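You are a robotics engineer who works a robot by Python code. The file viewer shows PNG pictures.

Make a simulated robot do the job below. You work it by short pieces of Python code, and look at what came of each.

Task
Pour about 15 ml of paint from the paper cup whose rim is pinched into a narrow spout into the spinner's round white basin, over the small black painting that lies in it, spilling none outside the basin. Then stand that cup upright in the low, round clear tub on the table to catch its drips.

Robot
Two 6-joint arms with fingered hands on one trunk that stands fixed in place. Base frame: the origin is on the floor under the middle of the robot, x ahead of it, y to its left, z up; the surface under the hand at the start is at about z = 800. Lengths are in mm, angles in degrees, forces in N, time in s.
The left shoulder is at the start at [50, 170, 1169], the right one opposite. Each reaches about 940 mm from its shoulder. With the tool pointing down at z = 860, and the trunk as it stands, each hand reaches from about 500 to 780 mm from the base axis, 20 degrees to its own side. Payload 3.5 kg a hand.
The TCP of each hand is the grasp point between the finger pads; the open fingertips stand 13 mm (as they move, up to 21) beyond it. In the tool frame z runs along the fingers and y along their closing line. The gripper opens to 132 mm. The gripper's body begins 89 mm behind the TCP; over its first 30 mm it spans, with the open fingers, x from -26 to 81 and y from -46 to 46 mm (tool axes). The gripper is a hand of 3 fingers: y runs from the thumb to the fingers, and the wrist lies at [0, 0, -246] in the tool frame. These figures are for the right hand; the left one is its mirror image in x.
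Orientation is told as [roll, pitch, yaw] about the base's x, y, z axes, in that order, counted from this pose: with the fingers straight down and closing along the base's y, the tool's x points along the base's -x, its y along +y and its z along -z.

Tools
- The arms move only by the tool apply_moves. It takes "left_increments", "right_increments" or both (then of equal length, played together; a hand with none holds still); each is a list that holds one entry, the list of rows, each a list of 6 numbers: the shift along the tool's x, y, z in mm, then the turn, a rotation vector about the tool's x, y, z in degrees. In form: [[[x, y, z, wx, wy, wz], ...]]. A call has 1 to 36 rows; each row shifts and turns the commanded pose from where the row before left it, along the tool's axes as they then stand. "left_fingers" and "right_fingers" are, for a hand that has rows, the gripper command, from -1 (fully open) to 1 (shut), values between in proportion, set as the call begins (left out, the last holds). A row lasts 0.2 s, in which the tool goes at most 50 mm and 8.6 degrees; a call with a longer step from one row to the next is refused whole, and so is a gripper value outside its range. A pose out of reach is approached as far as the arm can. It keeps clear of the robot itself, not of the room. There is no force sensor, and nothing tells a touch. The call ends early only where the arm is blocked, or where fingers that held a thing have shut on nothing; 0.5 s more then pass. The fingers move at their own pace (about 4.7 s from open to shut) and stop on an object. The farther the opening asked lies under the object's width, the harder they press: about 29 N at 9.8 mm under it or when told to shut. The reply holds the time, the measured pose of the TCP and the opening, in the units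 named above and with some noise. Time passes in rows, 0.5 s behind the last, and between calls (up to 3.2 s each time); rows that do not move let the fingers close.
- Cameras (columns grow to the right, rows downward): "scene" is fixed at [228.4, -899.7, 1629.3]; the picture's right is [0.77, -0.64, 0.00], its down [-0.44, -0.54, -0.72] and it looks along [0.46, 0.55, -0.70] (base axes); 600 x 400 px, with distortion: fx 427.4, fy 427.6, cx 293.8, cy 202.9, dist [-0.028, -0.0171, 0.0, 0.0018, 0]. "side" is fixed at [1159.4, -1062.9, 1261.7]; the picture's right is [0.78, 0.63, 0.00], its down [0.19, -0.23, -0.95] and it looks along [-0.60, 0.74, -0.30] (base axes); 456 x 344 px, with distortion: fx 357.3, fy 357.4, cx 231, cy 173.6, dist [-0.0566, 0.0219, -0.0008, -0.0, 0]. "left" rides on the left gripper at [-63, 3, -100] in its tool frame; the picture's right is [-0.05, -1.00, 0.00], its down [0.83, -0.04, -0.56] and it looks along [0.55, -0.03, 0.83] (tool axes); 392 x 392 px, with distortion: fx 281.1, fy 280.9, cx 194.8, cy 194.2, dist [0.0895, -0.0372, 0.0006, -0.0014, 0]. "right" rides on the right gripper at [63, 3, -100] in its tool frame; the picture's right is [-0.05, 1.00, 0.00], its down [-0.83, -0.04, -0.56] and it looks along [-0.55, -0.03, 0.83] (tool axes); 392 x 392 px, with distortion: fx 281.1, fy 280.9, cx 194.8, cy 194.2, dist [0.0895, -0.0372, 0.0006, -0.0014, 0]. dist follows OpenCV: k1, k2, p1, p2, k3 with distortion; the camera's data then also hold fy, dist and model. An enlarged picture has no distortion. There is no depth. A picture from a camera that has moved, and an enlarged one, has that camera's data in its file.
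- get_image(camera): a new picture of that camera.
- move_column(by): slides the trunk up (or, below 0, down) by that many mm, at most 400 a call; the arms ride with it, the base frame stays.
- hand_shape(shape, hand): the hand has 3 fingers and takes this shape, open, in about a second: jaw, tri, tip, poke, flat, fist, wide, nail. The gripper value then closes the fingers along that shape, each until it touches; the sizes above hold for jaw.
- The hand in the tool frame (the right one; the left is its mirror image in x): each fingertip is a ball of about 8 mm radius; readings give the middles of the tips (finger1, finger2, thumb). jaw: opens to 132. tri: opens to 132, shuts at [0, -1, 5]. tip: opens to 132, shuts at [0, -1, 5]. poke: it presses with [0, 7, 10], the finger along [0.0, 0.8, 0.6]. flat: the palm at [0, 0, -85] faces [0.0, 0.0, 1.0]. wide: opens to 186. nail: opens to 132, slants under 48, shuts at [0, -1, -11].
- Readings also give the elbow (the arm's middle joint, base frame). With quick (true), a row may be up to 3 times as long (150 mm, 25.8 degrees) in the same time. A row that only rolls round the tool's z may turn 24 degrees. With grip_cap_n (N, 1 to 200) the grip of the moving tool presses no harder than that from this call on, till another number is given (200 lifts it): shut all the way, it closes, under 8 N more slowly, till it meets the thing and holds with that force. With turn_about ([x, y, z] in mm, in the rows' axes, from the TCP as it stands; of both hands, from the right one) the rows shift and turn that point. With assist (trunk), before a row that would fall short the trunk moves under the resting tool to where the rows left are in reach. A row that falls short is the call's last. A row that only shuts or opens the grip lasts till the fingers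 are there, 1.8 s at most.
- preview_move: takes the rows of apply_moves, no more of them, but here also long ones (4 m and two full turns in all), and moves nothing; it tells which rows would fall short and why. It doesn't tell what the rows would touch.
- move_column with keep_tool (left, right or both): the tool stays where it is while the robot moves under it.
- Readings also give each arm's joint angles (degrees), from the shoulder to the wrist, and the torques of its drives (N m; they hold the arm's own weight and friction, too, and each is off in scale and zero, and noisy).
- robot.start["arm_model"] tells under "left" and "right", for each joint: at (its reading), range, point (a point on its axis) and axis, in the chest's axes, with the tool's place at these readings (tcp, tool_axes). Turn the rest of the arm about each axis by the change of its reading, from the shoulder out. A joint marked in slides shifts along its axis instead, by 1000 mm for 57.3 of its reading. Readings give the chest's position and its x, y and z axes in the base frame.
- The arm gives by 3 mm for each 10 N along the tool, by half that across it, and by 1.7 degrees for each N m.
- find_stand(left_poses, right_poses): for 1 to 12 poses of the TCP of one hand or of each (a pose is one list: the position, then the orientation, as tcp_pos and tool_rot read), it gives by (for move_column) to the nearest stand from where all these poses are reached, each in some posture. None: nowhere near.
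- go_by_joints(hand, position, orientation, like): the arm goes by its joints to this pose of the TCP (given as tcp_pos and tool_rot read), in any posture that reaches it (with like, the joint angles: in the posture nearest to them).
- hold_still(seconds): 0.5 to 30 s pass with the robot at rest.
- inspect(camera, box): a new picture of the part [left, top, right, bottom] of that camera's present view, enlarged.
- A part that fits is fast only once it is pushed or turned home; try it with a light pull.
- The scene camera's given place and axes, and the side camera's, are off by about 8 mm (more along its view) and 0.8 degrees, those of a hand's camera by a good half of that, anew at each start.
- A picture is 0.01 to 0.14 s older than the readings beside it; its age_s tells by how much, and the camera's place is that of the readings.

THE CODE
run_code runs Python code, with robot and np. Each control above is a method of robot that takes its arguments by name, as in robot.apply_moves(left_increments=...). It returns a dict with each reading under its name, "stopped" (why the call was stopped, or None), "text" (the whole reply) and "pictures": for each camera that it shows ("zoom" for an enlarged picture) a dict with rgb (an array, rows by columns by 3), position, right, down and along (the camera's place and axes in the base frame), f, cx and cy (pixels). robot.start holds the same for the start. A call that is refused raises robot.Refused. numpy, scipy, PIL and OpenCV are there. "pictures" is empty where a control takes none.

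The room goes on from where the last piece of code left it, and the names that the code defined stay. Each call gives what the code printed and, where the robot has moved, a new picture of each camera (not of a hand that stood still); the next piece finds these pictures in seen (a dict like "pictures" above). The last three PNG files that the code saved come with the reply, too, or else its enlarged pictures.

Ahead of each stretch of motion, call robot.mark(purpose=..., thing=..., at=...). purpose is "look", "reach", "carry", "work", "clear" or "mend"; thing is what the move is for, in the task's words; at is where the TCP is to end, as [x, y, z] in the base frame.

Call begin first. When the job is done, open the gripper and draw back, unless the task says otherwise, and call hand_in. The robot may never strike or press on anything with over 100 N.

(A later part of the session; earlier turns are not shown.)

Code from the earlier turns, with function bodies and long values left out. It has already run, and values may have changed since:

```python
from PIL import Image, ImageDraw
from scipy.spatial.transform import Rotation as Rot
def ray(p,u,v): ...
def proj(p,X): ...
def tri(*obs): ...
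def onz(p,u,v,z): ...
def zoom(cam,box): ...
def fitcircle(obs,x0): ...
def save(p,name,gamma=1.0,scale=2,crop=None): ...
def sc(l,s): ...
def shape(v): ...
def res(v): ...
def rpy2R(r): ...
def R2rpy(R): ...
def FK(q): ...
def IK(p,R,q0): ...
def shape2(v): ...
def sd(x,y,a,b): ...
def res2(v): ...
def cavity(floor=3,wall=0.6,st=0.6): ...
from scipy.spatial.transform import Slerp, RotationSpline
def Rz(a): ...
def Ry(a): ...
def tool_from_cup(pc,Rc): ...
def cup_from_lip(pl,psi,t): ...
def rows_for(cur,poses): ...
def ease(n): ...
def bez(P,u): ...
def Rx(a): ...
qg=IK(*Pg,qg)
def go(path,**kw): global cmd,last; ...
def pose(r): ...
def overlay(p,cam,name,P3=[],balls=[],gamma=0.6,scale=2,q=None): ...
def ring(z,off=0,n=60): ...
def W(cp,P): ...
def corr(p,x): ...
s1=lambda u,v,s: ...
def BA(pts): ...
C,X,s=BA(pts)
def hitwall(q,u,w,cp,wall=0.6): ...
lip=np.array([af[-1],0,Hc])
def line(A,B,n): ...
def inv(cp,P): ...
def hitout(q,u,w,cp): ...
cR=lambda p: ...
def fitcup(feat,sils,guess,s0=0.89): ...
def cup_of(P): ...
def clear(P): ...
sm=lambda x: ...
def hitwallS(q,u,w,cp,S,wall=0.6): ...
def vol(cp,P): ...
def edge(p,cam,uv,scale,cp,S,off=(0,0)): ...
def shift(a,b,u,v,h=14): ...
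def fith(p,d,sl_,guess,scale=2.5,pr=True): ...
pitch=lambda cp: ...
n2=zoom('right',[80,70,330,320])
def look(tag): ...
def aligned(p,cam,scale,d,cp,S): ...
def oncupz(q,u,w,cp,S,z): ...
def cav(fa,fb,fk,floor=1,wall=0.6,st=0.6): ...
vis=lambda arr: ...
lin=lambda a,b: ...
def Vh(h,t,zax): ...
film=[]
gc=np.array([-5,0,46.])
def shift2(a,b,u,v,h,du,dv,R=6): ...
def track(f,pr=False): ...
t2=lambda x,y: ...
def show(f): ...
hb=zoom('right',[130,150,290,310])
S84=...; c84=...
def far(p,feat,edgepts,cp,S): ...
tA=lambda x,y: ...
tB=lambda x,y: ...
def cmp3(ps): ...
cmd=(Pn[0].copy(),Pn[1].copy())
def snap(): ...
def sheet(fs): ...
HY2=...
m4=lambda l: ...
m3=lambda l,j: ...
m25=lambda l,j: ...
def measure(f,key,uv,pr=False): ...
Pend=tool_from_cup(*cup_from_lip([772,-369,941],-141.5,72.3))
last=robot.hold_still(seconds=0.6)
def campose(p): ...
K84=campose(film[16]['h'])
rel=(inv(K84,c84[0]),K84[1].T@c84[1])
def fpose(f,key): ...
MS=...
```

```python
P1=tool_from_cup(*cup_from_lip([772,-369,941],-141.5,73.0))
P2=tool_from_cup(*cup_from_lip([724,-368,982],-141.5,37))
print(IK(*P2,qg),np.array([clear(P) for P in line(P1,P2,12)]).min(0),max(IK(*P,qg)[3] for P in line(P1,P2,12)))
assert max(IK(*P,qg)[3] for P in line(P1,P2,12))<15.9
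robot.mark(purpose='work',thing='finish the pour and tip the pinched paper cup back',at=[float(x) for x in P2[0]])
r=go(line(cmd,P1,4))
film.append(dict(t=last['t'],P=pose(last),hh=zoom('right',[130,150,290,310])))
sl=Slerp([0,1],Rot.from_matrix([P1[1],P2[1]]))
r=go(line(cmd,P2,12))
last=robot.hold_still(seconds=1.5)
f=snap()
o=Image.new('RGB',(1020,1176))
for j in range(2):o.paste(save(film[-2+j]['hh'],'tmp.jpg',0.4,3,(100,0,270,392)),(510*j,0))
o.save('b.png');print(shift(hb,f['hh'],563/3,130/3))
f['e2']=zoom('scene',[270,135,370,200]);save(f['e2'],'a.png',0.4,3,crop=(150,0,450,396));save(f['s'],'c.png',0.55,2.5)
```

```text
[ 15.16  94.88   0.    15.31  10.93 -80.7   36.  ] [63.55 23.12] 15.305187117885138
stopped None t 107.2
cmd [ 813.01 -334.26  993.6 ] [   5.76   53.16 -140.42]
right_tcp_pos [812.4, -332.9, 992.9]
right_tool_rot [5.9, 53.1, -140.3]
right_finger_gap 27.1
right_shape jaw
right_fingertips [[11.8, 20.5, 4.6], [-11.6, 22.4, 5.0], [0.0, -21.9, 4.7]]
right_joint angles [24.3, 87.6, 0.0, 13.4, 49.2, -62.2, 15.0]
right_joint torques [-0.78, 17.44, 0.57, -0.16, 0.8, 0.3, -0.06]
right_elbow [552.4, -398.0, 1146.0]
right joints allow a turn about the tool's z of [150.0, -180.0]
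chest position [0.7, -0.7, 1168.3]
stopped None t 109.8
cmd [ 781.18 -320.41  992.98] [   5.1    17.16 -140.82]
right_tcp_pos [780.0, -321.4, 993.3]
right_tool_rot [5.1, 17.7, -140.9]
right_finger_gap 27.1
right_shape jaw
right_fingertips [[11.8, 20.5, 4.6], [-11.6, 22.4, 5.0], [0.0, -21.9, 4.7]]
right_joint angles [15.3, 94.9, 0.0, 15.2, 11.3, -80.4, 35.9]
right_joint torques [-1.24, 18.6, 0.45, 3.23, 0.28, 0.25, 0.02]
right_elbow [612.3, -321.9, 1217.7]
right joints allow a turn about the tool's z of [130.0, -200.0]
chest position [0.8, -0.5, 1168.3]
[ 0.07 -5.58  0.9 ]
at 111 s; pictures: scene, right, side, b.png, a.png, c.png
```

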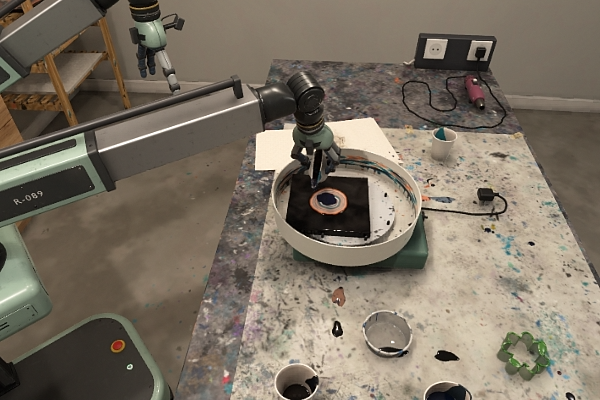

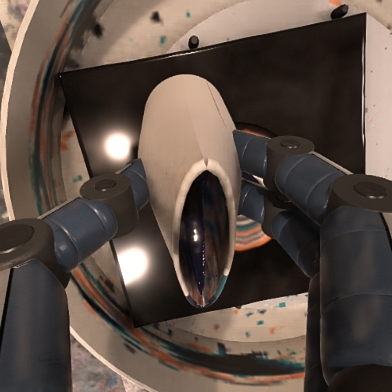

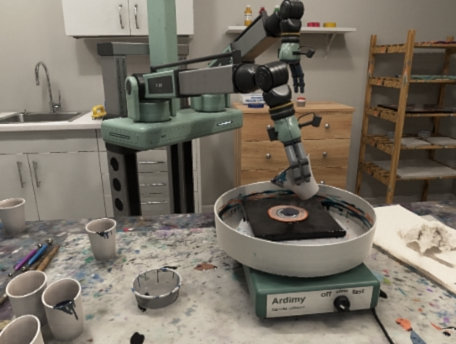

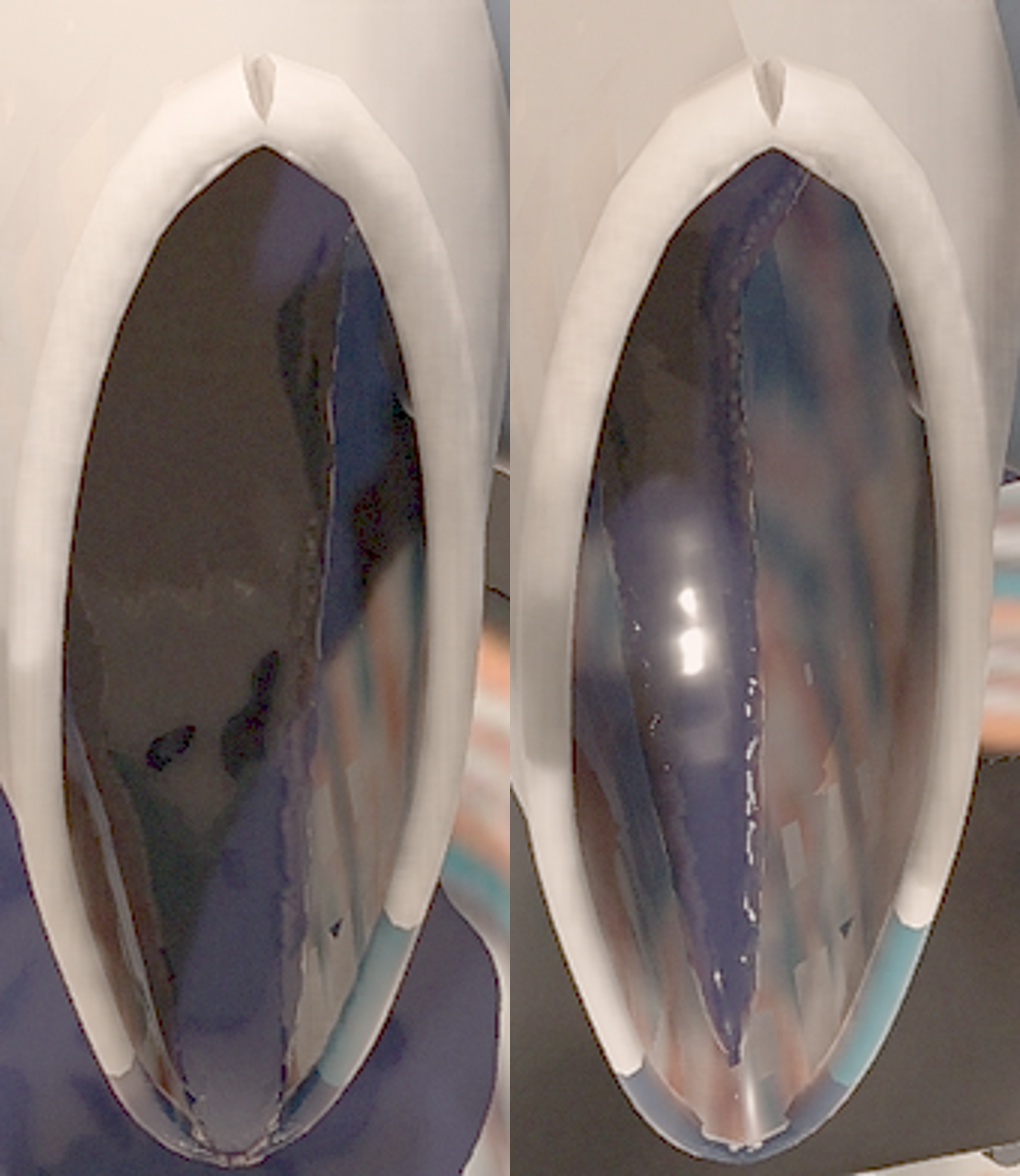

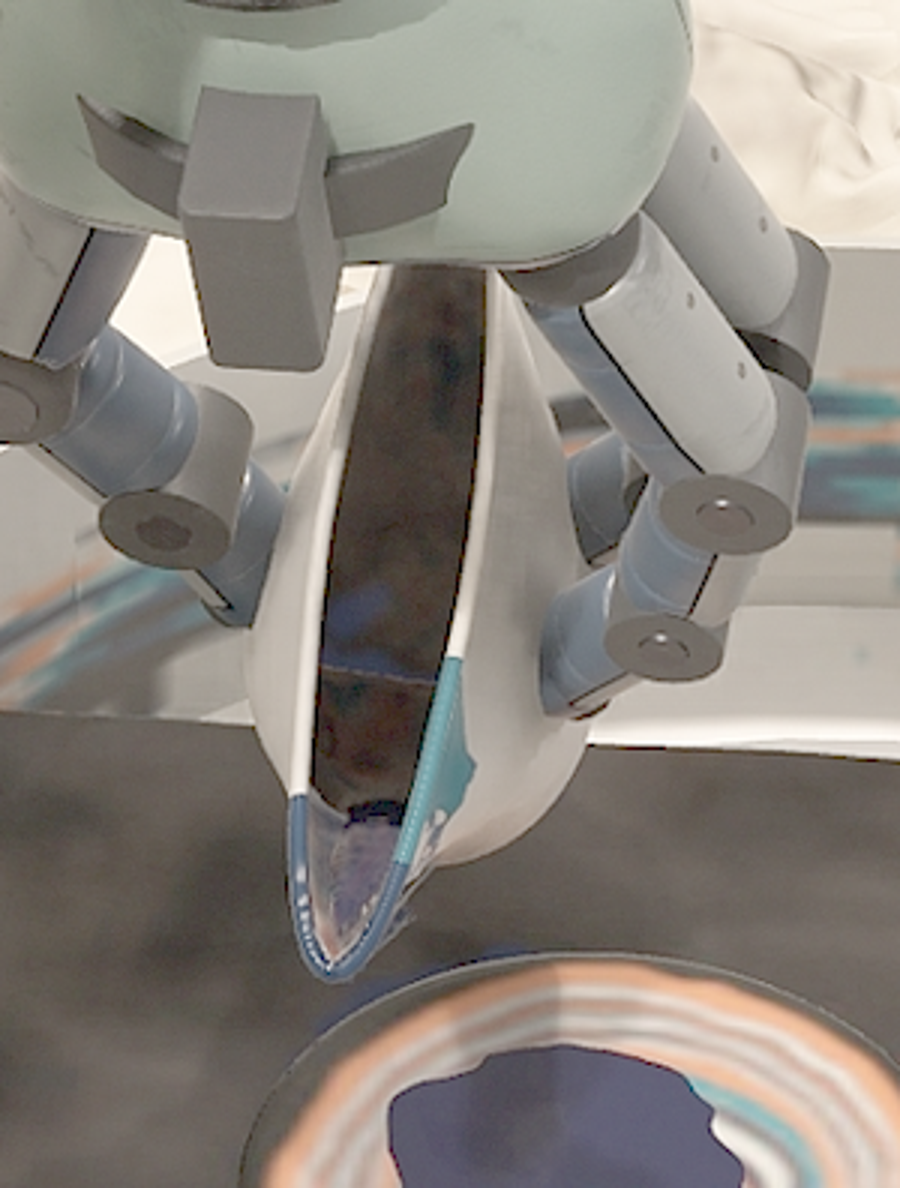

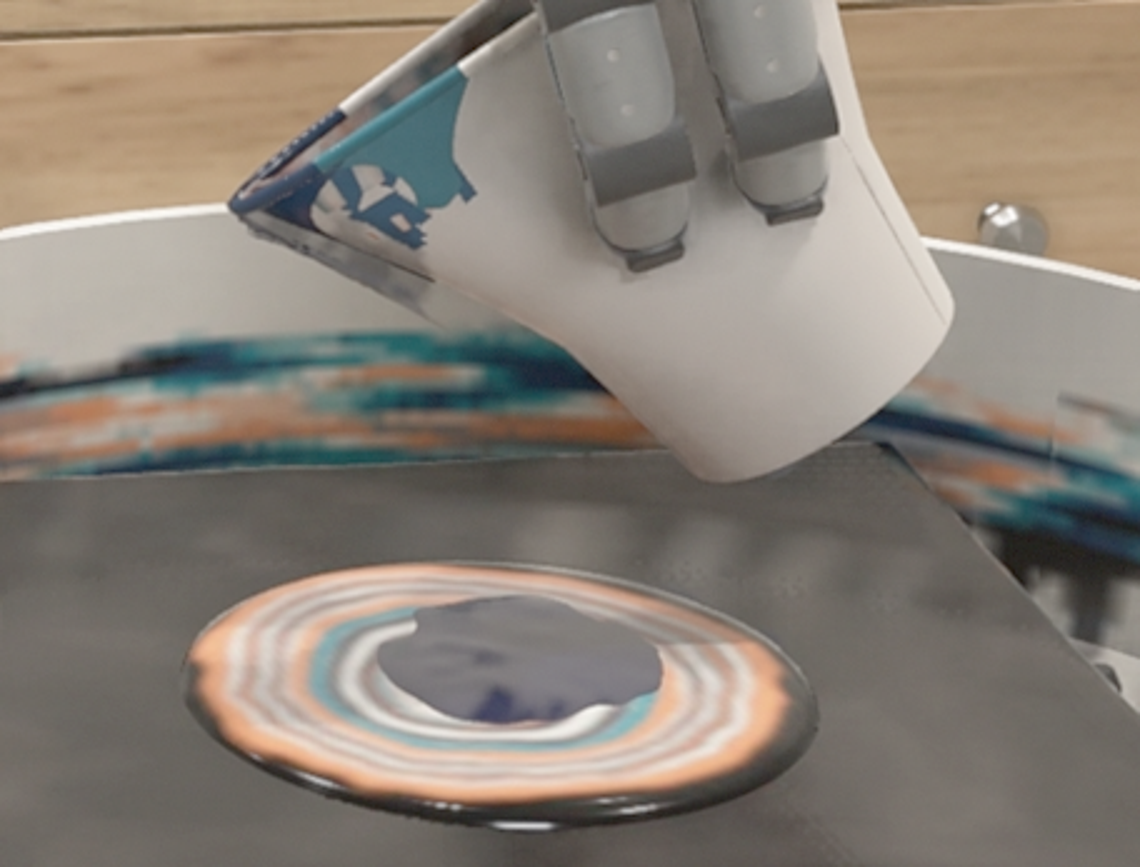

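```python
measure(film[-2],'hh',m3([(350,230),(340,330),(333,420),(329,500),(321,640),(318,720),(313,800),(308,900),(298,1000),(66,700),(97,800)],0),True)
f=film[-1];cp=fpose(f,'hh');print(pitch(cp))
tC=lambda x,y:((x+.5)/3-.5+150,(y+.5)/3-.5)
q=aligned(f['e2'],'scene',1,dict(spout=tC(332,972),r1=tC(298,797),r2=tC(453,657),r3=tC(402,862)),cp,S84)
Pf=[oncupz(q,*tC(x,y),cp,S84,4.5) for x,y in[(380,674),(435,681)]]
Pe=[hitwallS(cR(f['hh']),u,w,cp,S84) for u,w in m3([(808,172),(778,230),(745,290),(742,380),(755,520),(760,660),(768,800),(758,950),(738,1060)],1)]
P=np.array([np.mean(Pf,0)]+Pe);up=cp[1][2].copy();up[1]=0;fw=np.array([up[2],0,-up[0]]);s_=P@fw;h_=(P-lip)@up;print(np.c_[P,s_,h_])
print({k:round(float(((G-lip)@up<np.interp(G@fw,s_,h_)).sum()*dv),1) for k,(G,dv) in HY2.items()})
Pn=pose(last);pg=inv(cp,Pn[0]);Rg=cp[1].T@Pn[1];cmd=(Pn[0].copy(),Pn[1].copy())
print('pg',pg,'tool z in cup',Rg[:,2],'tips in cup',inv(cp,W(Pn,last['right_fingertips'])))
TUB=np.array([657.9,-680.7,803.])
for ps in(-45,-55,-60,-70):
    Pt=tool_from_cup(TUB,Rz(ps));print(ps,Pt[0],IK(*Pt,qg),IK(Pt[0]+[0,0,60],Pt[1],qg)[3])
```

```text
t 107.2 tilt 72.3 bias 0.2 {'visual': 10.7, 'loft': 18.1, 'hull': 24.1, 'loft2': 14.8} [17.5 17.3 16.9 16.3 14.5 13.6 12.6 11.4  9.2 14.9 12.9]
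36.981252481614554
[[  0.22  -5.9    4.5    2.88 -27.91]
 [ 23.79  14.29  19.86  30.95 -29.82]
 [ 25.98  10.92  23.67  34.99 -28.09]
 [ 27.86   7.24  27.84  39.01 -25.89]
 [ 29.63   6.    35.08  44.77 -21.18]
 [ 33.3    5.85  45.31  53.86 -15.21]
 [ 38.2    5.12  54.38  63.23 -10.91]
 [ 43.16   4.68  63.22  72.51  -6.83]
 [ 49.37   2.67  72.04  82.77  -3.52]
 [ 54.28   0.1   78.27  90.45  -1.5 ]]
{'visual': 8.6, 'loft': 15.0, 'hull': 19.0, 'loft2': 13.5}
pg [-5.05 -2.68 48.15] tool z in cup [ 0.33  0.08 -0.94] tips in cup [[-15.47  17.99  41.45]
 [  6.66  20.2   48.99]
 [ -2.63 -24.1   42.07]]
-45 [ 652.44 -679.03  851.15] [ 41.34  83.04   0.    16.67   4.05 -63.52 -89.04] 16.401405770489983
-55 [ 652.81 -678.1   851.15] [ 40.08  83.02   0.    16.58  -0.21 -63.13 -76.54] 16.309122763866814
-60 [ 653.06 -677.67  851.15] [ 39.45  83.02   0.    16.6   -2.36 -63.26 -70.28] 16.328692465991644
-70 [ 653.66 -676.87  851.15] [ 38.2   83.05   0.    16.77  -6.51 -64.16 -57.86] 16.498197269794854
at 111 s; pictures: none, as the robot has not moved
```

```python
np.set_printoptions(precision=1)
ps=-56;inw=np.array([50-658,-170+681,0.]);inw/=np.linalg.norm(inw)
Rplace=Rz(ps)@Ry(-2)
Pt=tool_from_cup(TUB+4*inw+[0,0,1],Rplace);print(Pt[0],IK(*Pt,qg))
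Pa=(Pt[0]+[0,0,48],Pt[1])
y0,p0,r0_=Rot.from_matrix(cup_of(cmd)[1]).as_euler('ZYX',degrees=True)
path=[]
for u in ease(32):
    a=1-(1-np.clip(u/0.55,0,1))**1.5;b=sm((u-0.0)/0.95)
    Rc=Rot.from_euler('ZYX',[y0+(ps-y0)*b,p0+(-2-p0)*a,r0_*(1-a)],degrees=True).as_matrix()
    path.append((bez([cmd[0],[670,-380,1060],[620,-500,1060],Pa[0]+[0,0,150],Pa[0]],u),Rc@Rg))
q=np.array(last['right_joint angles'])
for P in path[1::2]:
    q=IK(*P,q);print(P[0],Rot.from_matrix(cup_of(P)[1]).as_euler('ZYX',degrees=True),q,clear(P))
rows=np.array(rows_for(cmd,path));print(np.linalg.norm(rows[:,:3],axis=1).max(),np.linalg.norm(rows[:,3:],axis=1).max())
print(robot.preview_move(right_increments=[rows_for(cmd,path+[Pt])])['text'])
sp=corr(robot.start['pictures']['scene'],C['scene']);print('near cups',onz(sp,448,382,885),onz(sp,524,355,815))
```

```text
[ 648.9 -674.1  851.9] [ 39.7  82.7   0.   15.8  -1.3 -60.9 -74.9]
[ 774.9 -324.1  996. ] [-141.6   35.8    0. ] [ 15.4  95.2   0.   15.1  10.4 -81.5  35.9] [66.6 26.9]
[ 761.6 -332.1 1003.8] [-141.1   32.5    0. ] [ 15.4  96.2   0.   15.1   7.8 -84.5  35.6] [69.1 34.6]
[ 742.4 -346.1 1014.5] [-139.3   27.6    0. ] [ 15.7  97.4   0.   15.    4.1 -88.8  33.5] [71.9 45.5]
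[ 720.1 -366.8 1025.8] [-135.4   21.6    0. ] [ 16.2  98.6   0.   15.   -0.4 -93.2  28.6] [75.3 57.7]
[ 697.8 -394.6 1035.8] [-128.8   15.1    0. ] [ 17.1  99.4   0.   15.   -5.7 -96.4  20.1] [65.1 69.3]
[ 677.9 -429.3 1042.9] [-119.4    8.8    0. ] [ 18.4  99.8   0.   14.6 -11.3 -96.9   8.3] [53.2 78.6]
[ 662.2 -469.7 1045.7] [-108.     3.2    0. ] [ 20.4  99.8   0.   14.  -15.9 -93.9  -5.7] [51.9 84. ]
[ 651.5 -513.2 1043.3] [-95.4  -0.9   0. ] [ 23.6  99.3   0.   13.2 -17.6 -88.  -20.8] [50.8 82.8]
[ 645.7 -556.6 1034.9] [-83.1  -2.   -0. ] [ 28.   98.4   0.   12.9 -14.6 -82.1 -36.6] [ 49.1 155.4]
[ 643.9 -596.2 1020.3] [-72.4  -2.   -0. ] [ 32.4  97.    0.   13.3  -9.9 -77.6 -51.1] [ 61.4 999. ]
[ 644.6 -628.6  999.9] [-64.2  -2.   -0. ] [ 35.8  95.1   0.   14.   -5.9 -74.1 -62.6] [ 68.4 999. ]
[ 646.2 -651.9  975.1] [-59.  -2.  -0.] [ 38.   92.9   0.   14.7  -3.1 -71.3 -70.2] [ 75.7 999. ]
[ 647.7 -665.9  948.6] [-56.5  -2.   -0. ] [ 39.2  90.7   0.   15.2  -1.7 -68.9 -74. ] [ 85.4 999. ]
[ 648.6 -672.2  924.2] [-56.  -2.  -0.] [ 39.6  88.7   0.   15.4  -1.3 -66.9 -75. ] [ 77.3 999. ]
[ 648.8 -673.9  906.6] [-56.  -2.  -0.] [ 39.7  87.2   0.   15.6  -1.3 -65.4 -75. ] [ 72.8 999. ]
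[ 648.9 -674.1  899.9] [-56.  -2.  -0.] [ 39.7  86.7   0.   15.6  -1.3 -64.9 -75. ] [ 71.9 999. ]
22.564567925934856 6.629805463829532
every row is in reach
right fingertips at the last pose, as now bent (base frame): [[662.0, -653.0, 846.0], [675.0, -671.0, 855.0], [633.0, -688.0, 848.0]]
near cups [ 638.1 -831.5  885. ] [ 844.2 -892.2  815. ]
at 111 s; pictures: scene, side
```

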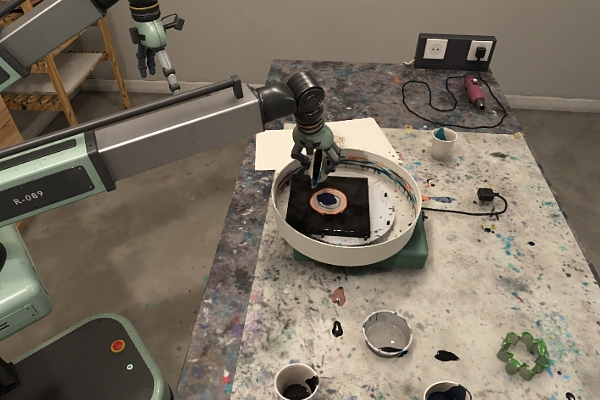

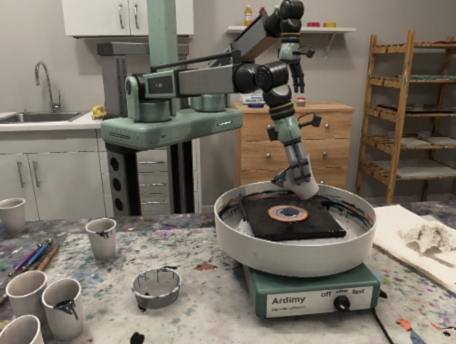

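```python
robot.mark(purpose='carry',thing='the pinched paper cup to the low round clear tub',at=[float(x) for x in Pt[0]])
r=go(path)
A1=zoom('scene',[335,280,445,365]);A2=zoom('right',[70,10,380,320]);A3=zoom('side',[105,215,215,315])
save(A1,'a.png',0.6,2);save(A2,'b.png',0.6,2.5);save(A3,'c.png',0.6,2.5)
```

```text
stopped None t 118.1
cmd [ 648.9 -674.1  899.9] [  4.6 -21.4 -55.3]
right_tcp_pos [650.0, -674.2, 901.6]
right_tool_rot [4.2, -21.4, -54.8]
right_finger_gap 27.1
right_shape jaw
right_fingertips [[11.8, 20.5, 4.6], [-11.6, 22.4, 5.0], [0.0, -21.9, 4.7]]
right_joint angles [39.6, 86.9, 0.0, 15.6, -1.5, -65.2, -75.0]
right_joint torques [-0.76, 18.23, 0.6, -0.19, 0.09, 0.46, -0.07]
right_elbow [506.1, -547.9, 1137.2]
right joints allow a turn about the tool's z of [240.0, -90.0]
chest position [0.7, -1.0, 1168.3]
at 119 s; pictures: scene, right, side, a.png, b.png, c.png
```

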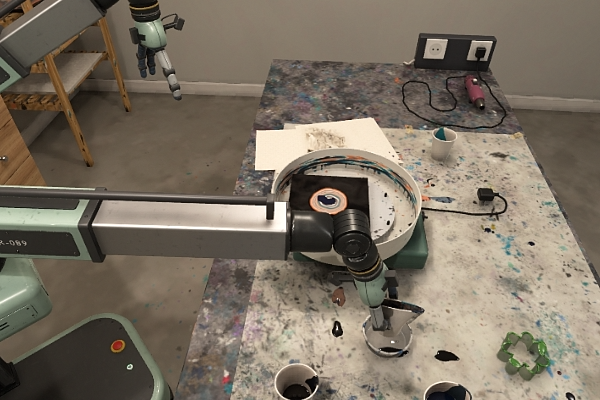

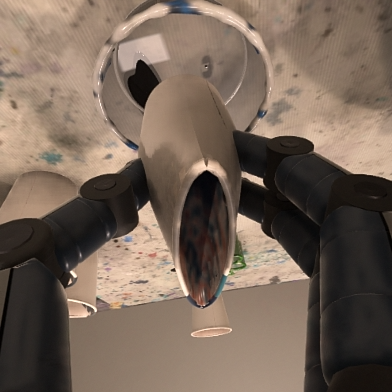

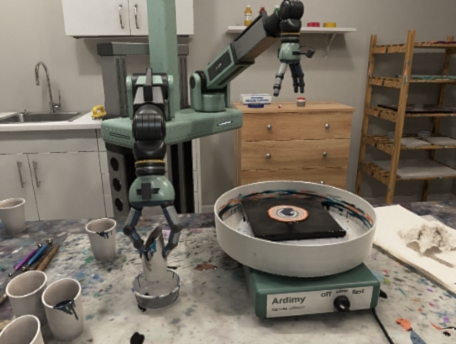

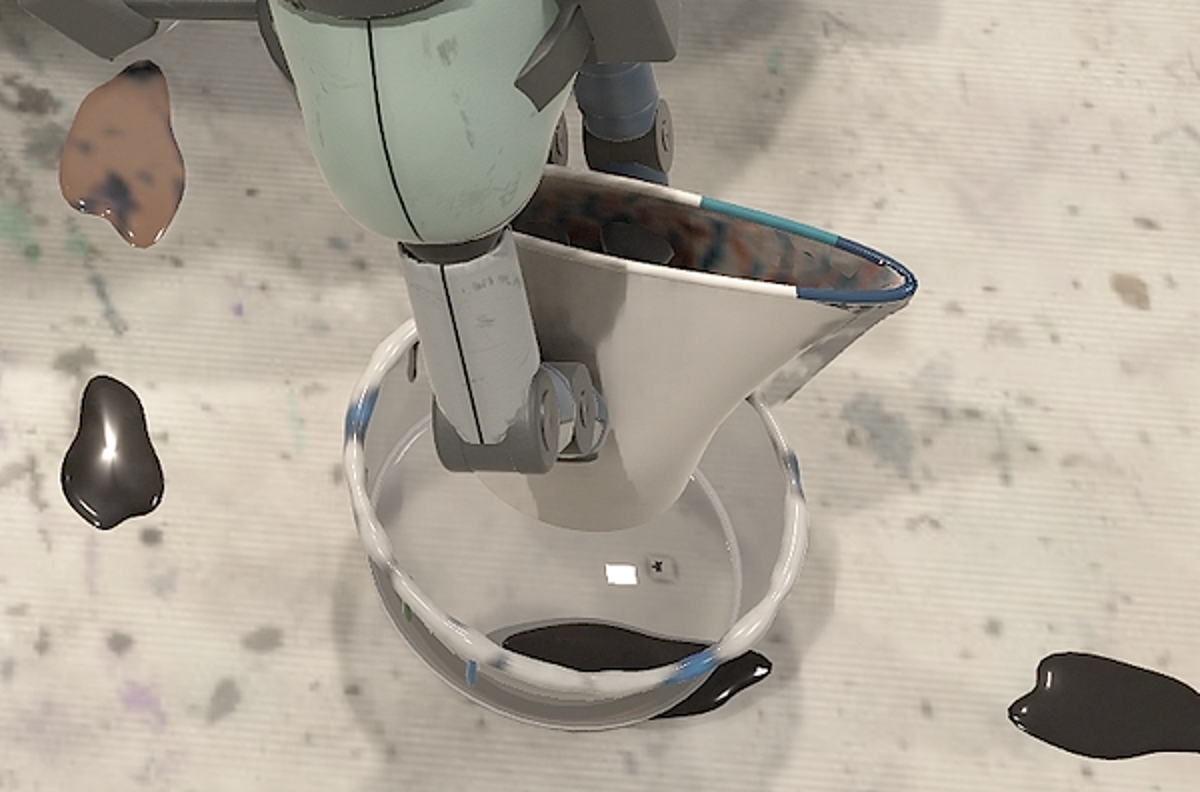

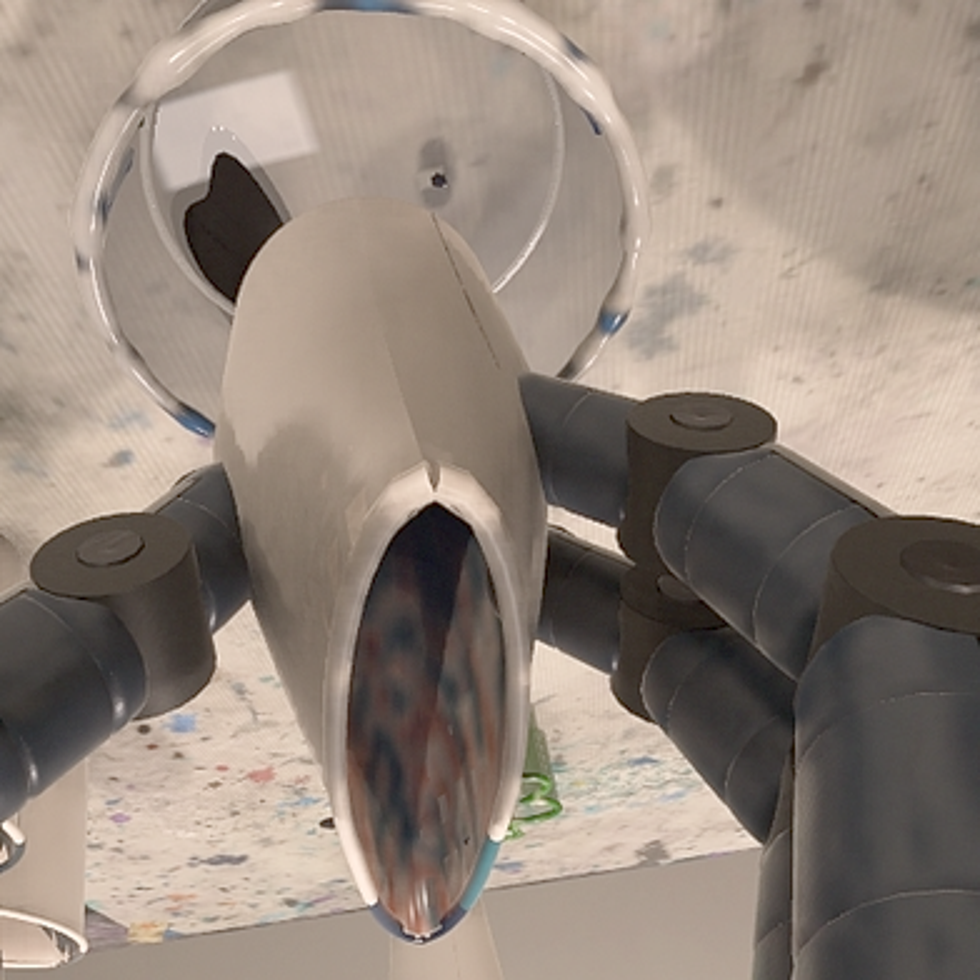

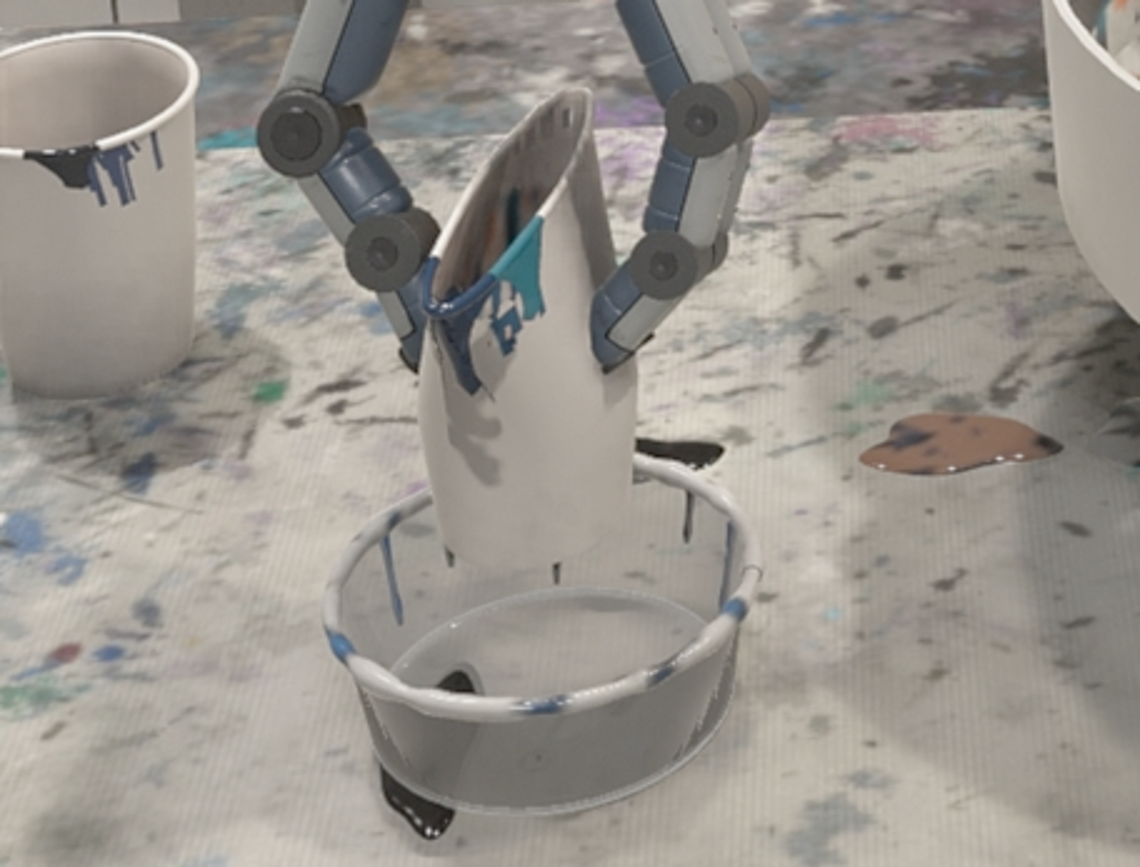

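```python
Pn=pose(last)
cA,SA=fitcup([('right',A2,2.5,dict(back=(434,482),r1=(375,905),r2=(494,840),r3=(465,909),spout=(420,937),st=(499,369),sb=(432,212))),
('side',A3,2.5,dict(spout=(435,314),r1=(433,258),r2=(539,217),r3=(495,277),back=(578,90))),
('scene',A1,2,dict(spout=(912,287),r1=(797,292),r2=(701,202),r3=(838,241)))],
[('side',A3,2.5,[(520,570),(440,540),(422,430),(630,490),(637,400)]),('scene',A1,2,[(590,531),(520,512),(660,512),(700,460),(740,405)]),('right',A2,2.5,[(365,197),(290,222),(240,290),(480,275)])],cup_of(Pn),0.85)
print('base off tub centre',cA[0]-TUB,'lowest',W(cA,ring(0))[:,2].min())
print('tub by hand camera',np.array([onz(cR(A2),u,w,835.7)[:2]-TUB[:2] for u,w in sc([(612,322),(200,425),(375,2)],2.5)]),[X[k][:2]-TUB[:2] for k in('tb3','tb2','tb1')])
```

```text
cup [ 655.3 -678.6  853. ] yaw,pitch,roll [-55.8  -1.7  -0.9] S [1.  0.8 1. ] rms 1.0876826805470579 camshift [ 0.4  0.5  0.2  0.7 -0.1  0.2]
base off tub centre [-2.6  2.1 50. ] lowest 852.112101846437
tub by hand camera [[ 46.4  17.9]
 [-12.3 -46.4]
 [-24.8  42. ]] [array([45.9, 17.9]), array([-14.1, -47.3]), array([-25.9,  41.5])]
at 119 s; pictures: none, as the robot has not moved
```

```python
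pg=inv(cA,Pn[0]);Rg=cA[1].T@Pn[1];cmd=(Pn[0].copy(),Pn[1].copy())
Pt=tool_from_cup(np.r_[cA[0][:2]+0.7*inw[:2],803.0],Rz(-55.8)@Ry(-1.7));print(IK(*Pt,qg))
pv=robot.preview_move(right_increments=[rows_for(cmd,line(cmd,Pt,9))])['text'];print(pv)
assert pv.startswith('every row')
robot.mark(purpose='carry',thing='the pinched paper cup into the low round clear tub',at=[float(x) for x in Pt[0]])
r=go(line(cmd,Pt,9))
A1=zoom('scene',[335,285,445,370]);A2=zoom('right',[70,10,380,320]);A3=zoom('side',[105,220,215,320])
save(A1,'a.png',0.6,2);save(A2,'b.png',0.6,2.5);save(A3,'c.png',0.6,2.5)
```

```text
[ 40.   82.6   0.   15.8  -0.5 -60.6 -75.6]
every row is in reach
right fingertips at the last pose, as now bent (base frame): [[661.0, -653.0, 844.0], [674.0, -671.0, 853.0], [632.0, -688.0, 846.0]]
stopped None t 120.8
cmd [ 648.8 -674.2  851.6] [  5.2 -21.4 -55.1]
right_tcp_pos [648.7, -675.6, 853.5]
right_tool_rot [5.6, -21.4, -55.4]
right_finger_gap 27.2
right_shape jaw
right_fingertips [[11.8, 20.5, 4.6], [-11.6, 22.4, 5.0], [0.0, -21.9, 4.7]]
right_joint angles [40.0, 82.9, 0.0, 15.8, -0.4, -60.8, -75.5]
right_joint torques [-0.47, 15.83, 0.48, -2.82, 0.17, 0.1, -0.05]
right_elbow [502.3, -549.0, 1092.9]
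right joints allow a turn about the tool's z of [240.0, -90.0]
chest position [0.5, -0.8, 1168.4]
at 121 s; pictures: scene, right, side, a.png, b.png, c.png
```

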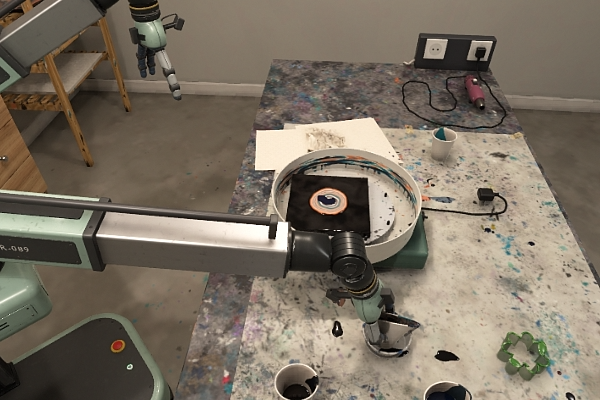

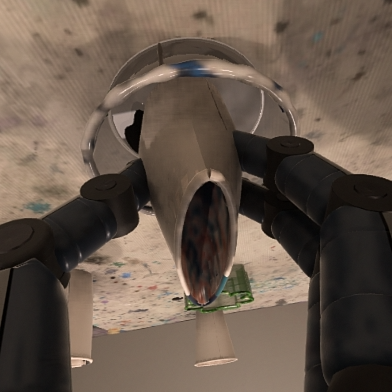

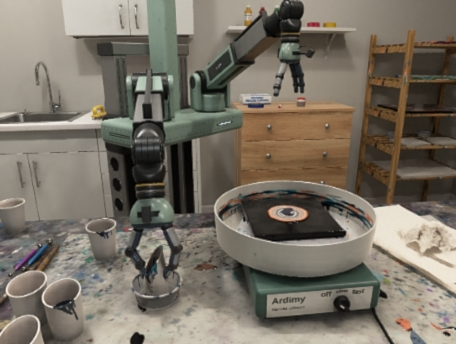

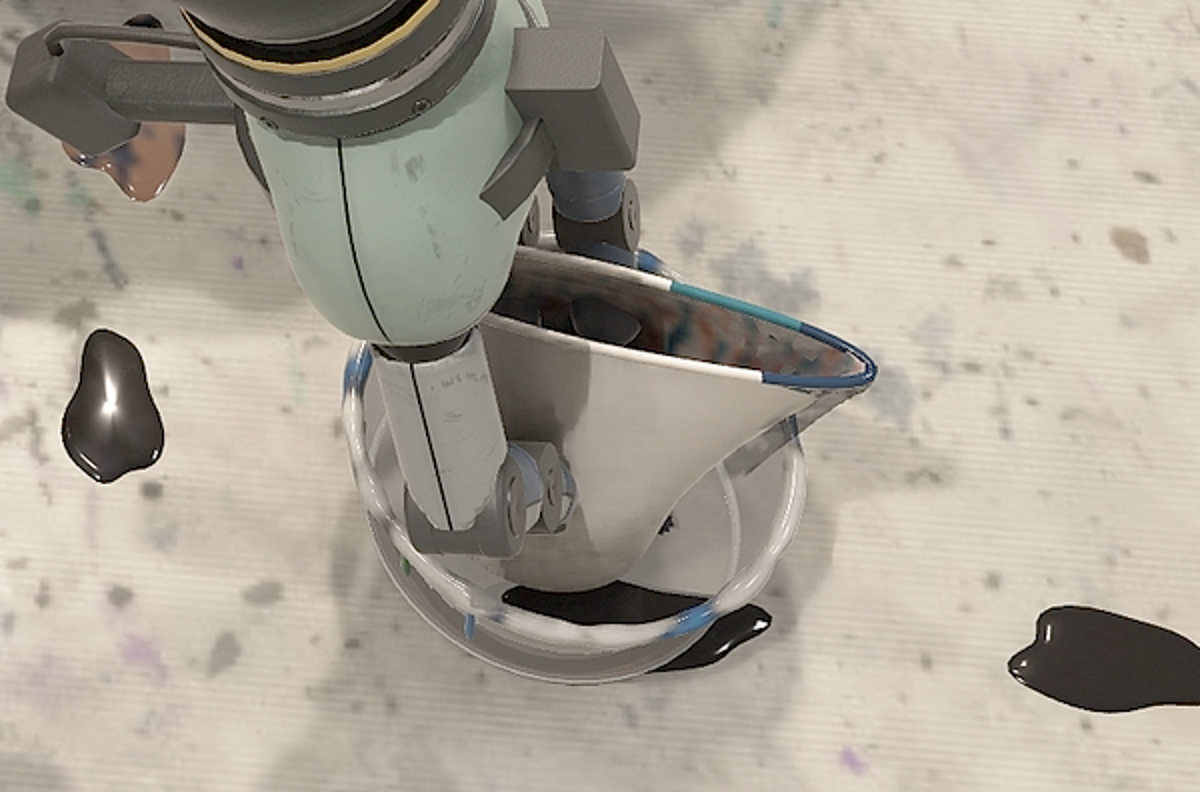

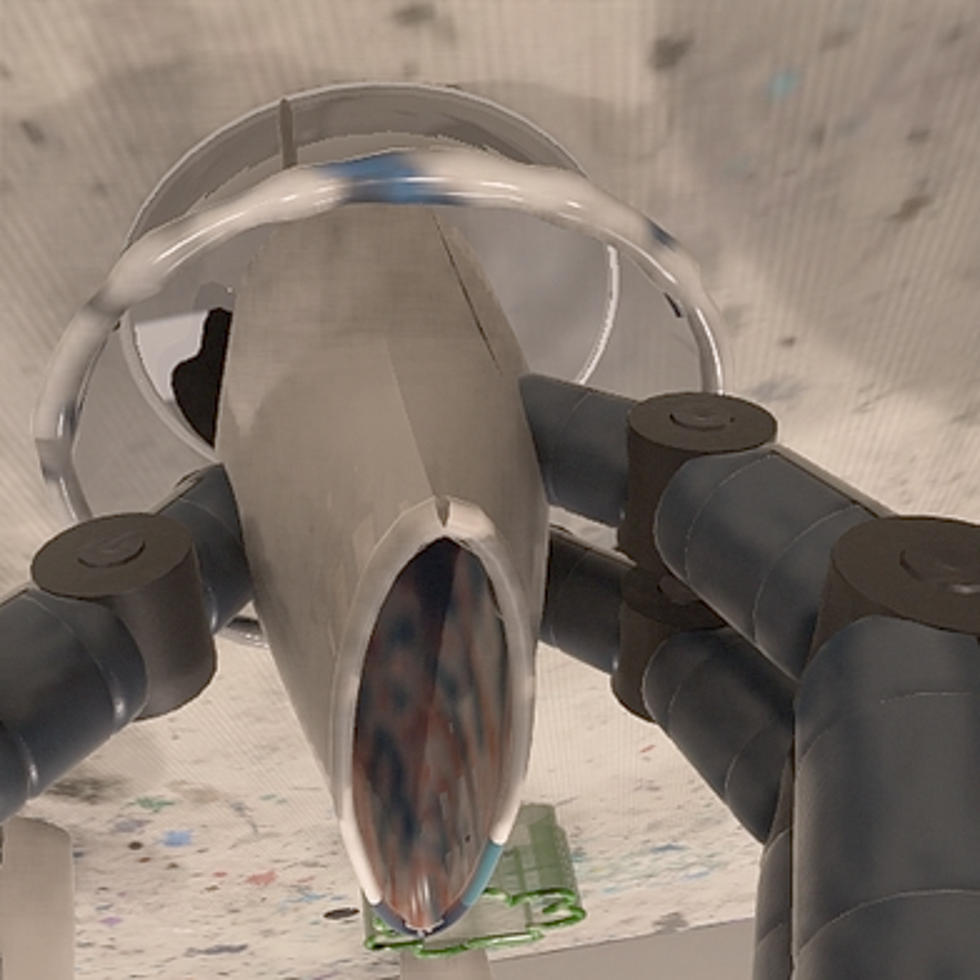

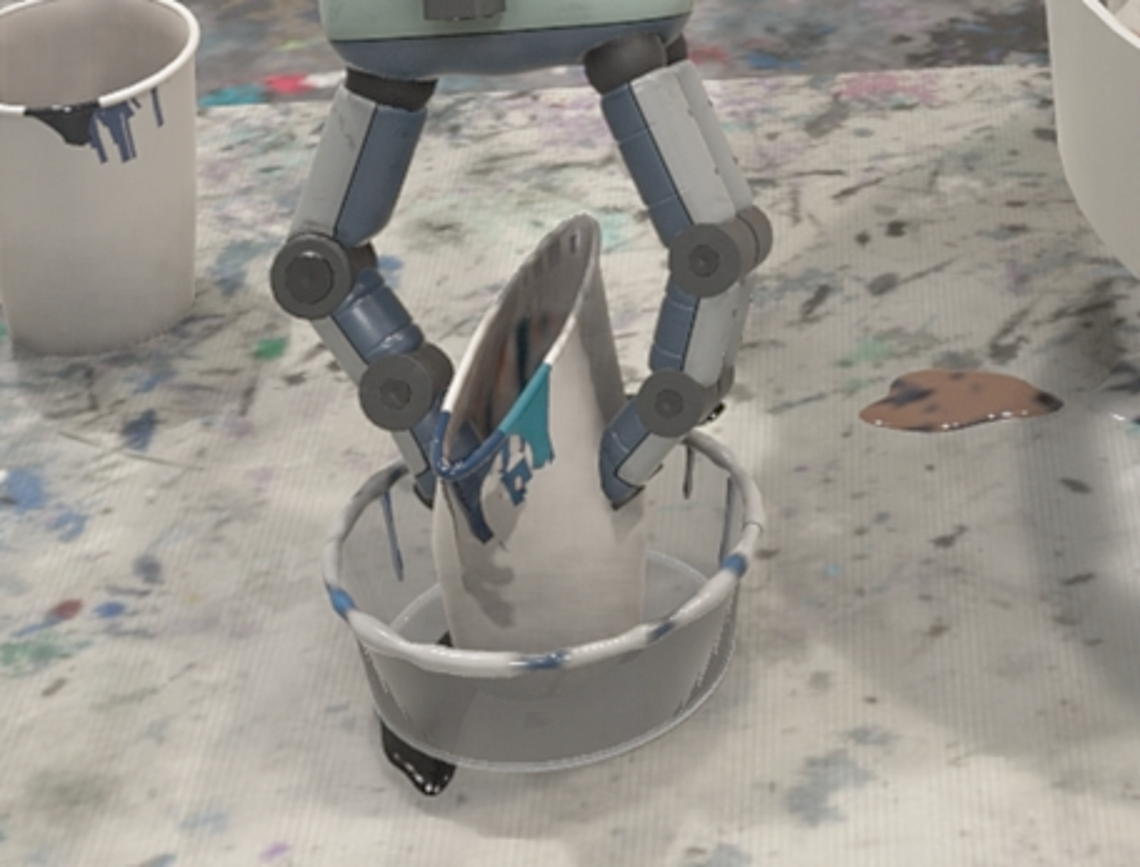

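```python
Pe=(cmd[0]-110*cmd[1][:,2]+[0,0,25],cmd[1])
robot.mark(purpose='clear',thing='the pinched paper cup standing in the clear tub',at=[float(x) for x in Pe[0]])
r=go([cmd],right_fingers=0.09)
if r['right_finger_gap']>52:
    A=cmd;us=[0.04,0.12,0.24,0.38,0.53,0.68,0.81,0.91,0.975,1.0]
    r=go([(A[0]+(Pe[0]-A[0])*u,A[1]) for u in us],right_fingers=-1)
A1=zoom('scene',[335,285,445,370]);A2=zoom('right',[110,0,270,160]);A3=zoom('side',[105,220,215,320])
save(A1,'a.png',0.6,2);save(A2,'b.png',0.5,2.5);save(A3,'c.png',0.6,2.5)
```

```text
stopped None t 122.4
cmd [ 648.8 -674.2  851.6] [  5.2 -21.4 -55.1]
right_tcp_pos [648.2, -673.7, 852.0]
right_tool_rot [5.6, -21.3, -55.4]
right_finger_gap 59.0
right_shape jaw
right_fingertips [[12.0, 36.9, 5.4], [-11.4, 38.1, 5.2], [0.3, -39.1, 4.0]]
right_joint angles [39.9, 82.8, 0.0, 15.8, -0.3, -60.8, -75.4]
right_joint torques [-0.91, 18.52, 0.39, -2.14, 0.15, 0.31, -0.05]
right_elbow [503.1, -550.1, 1093.7]
right joints allow a turn about the tool's z of [240.0, -90.0]
chest position [0.6, -0.9, 1168.3]
stopped None t 124.9
cmd [ 617.7 -647.   978.6] [  5.2 -21.4 -55.1]
right_tcp_pos [617.3, -646.3, 978.9]
right_tool_rot [5.6, -21.3, -55.4]
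right_finger_gap 131.5
right_shape jaw
right_fingertips [[12.3, 73.8, 4.7], [-11.4, 73.9, 5.2], [-0.1, -74.6, 4.2]]
right_joint angles [39.9, 93.5, 0.0, 13.1, -0.3, -71.5, -75.5]
right_joint torques [-0.48, 18.01, 0.44, 2.61, 0.13, 0.27, -0.07]
right_elbow [470.3, -523.0, 1201.5]
right joints allow a turn about the tool's z of [240.0, -90.0]
chest position [0.6, -0.9, 1168.3]
at 125 s; pictures: scene, right, side, a.png, b.png, c.png
```

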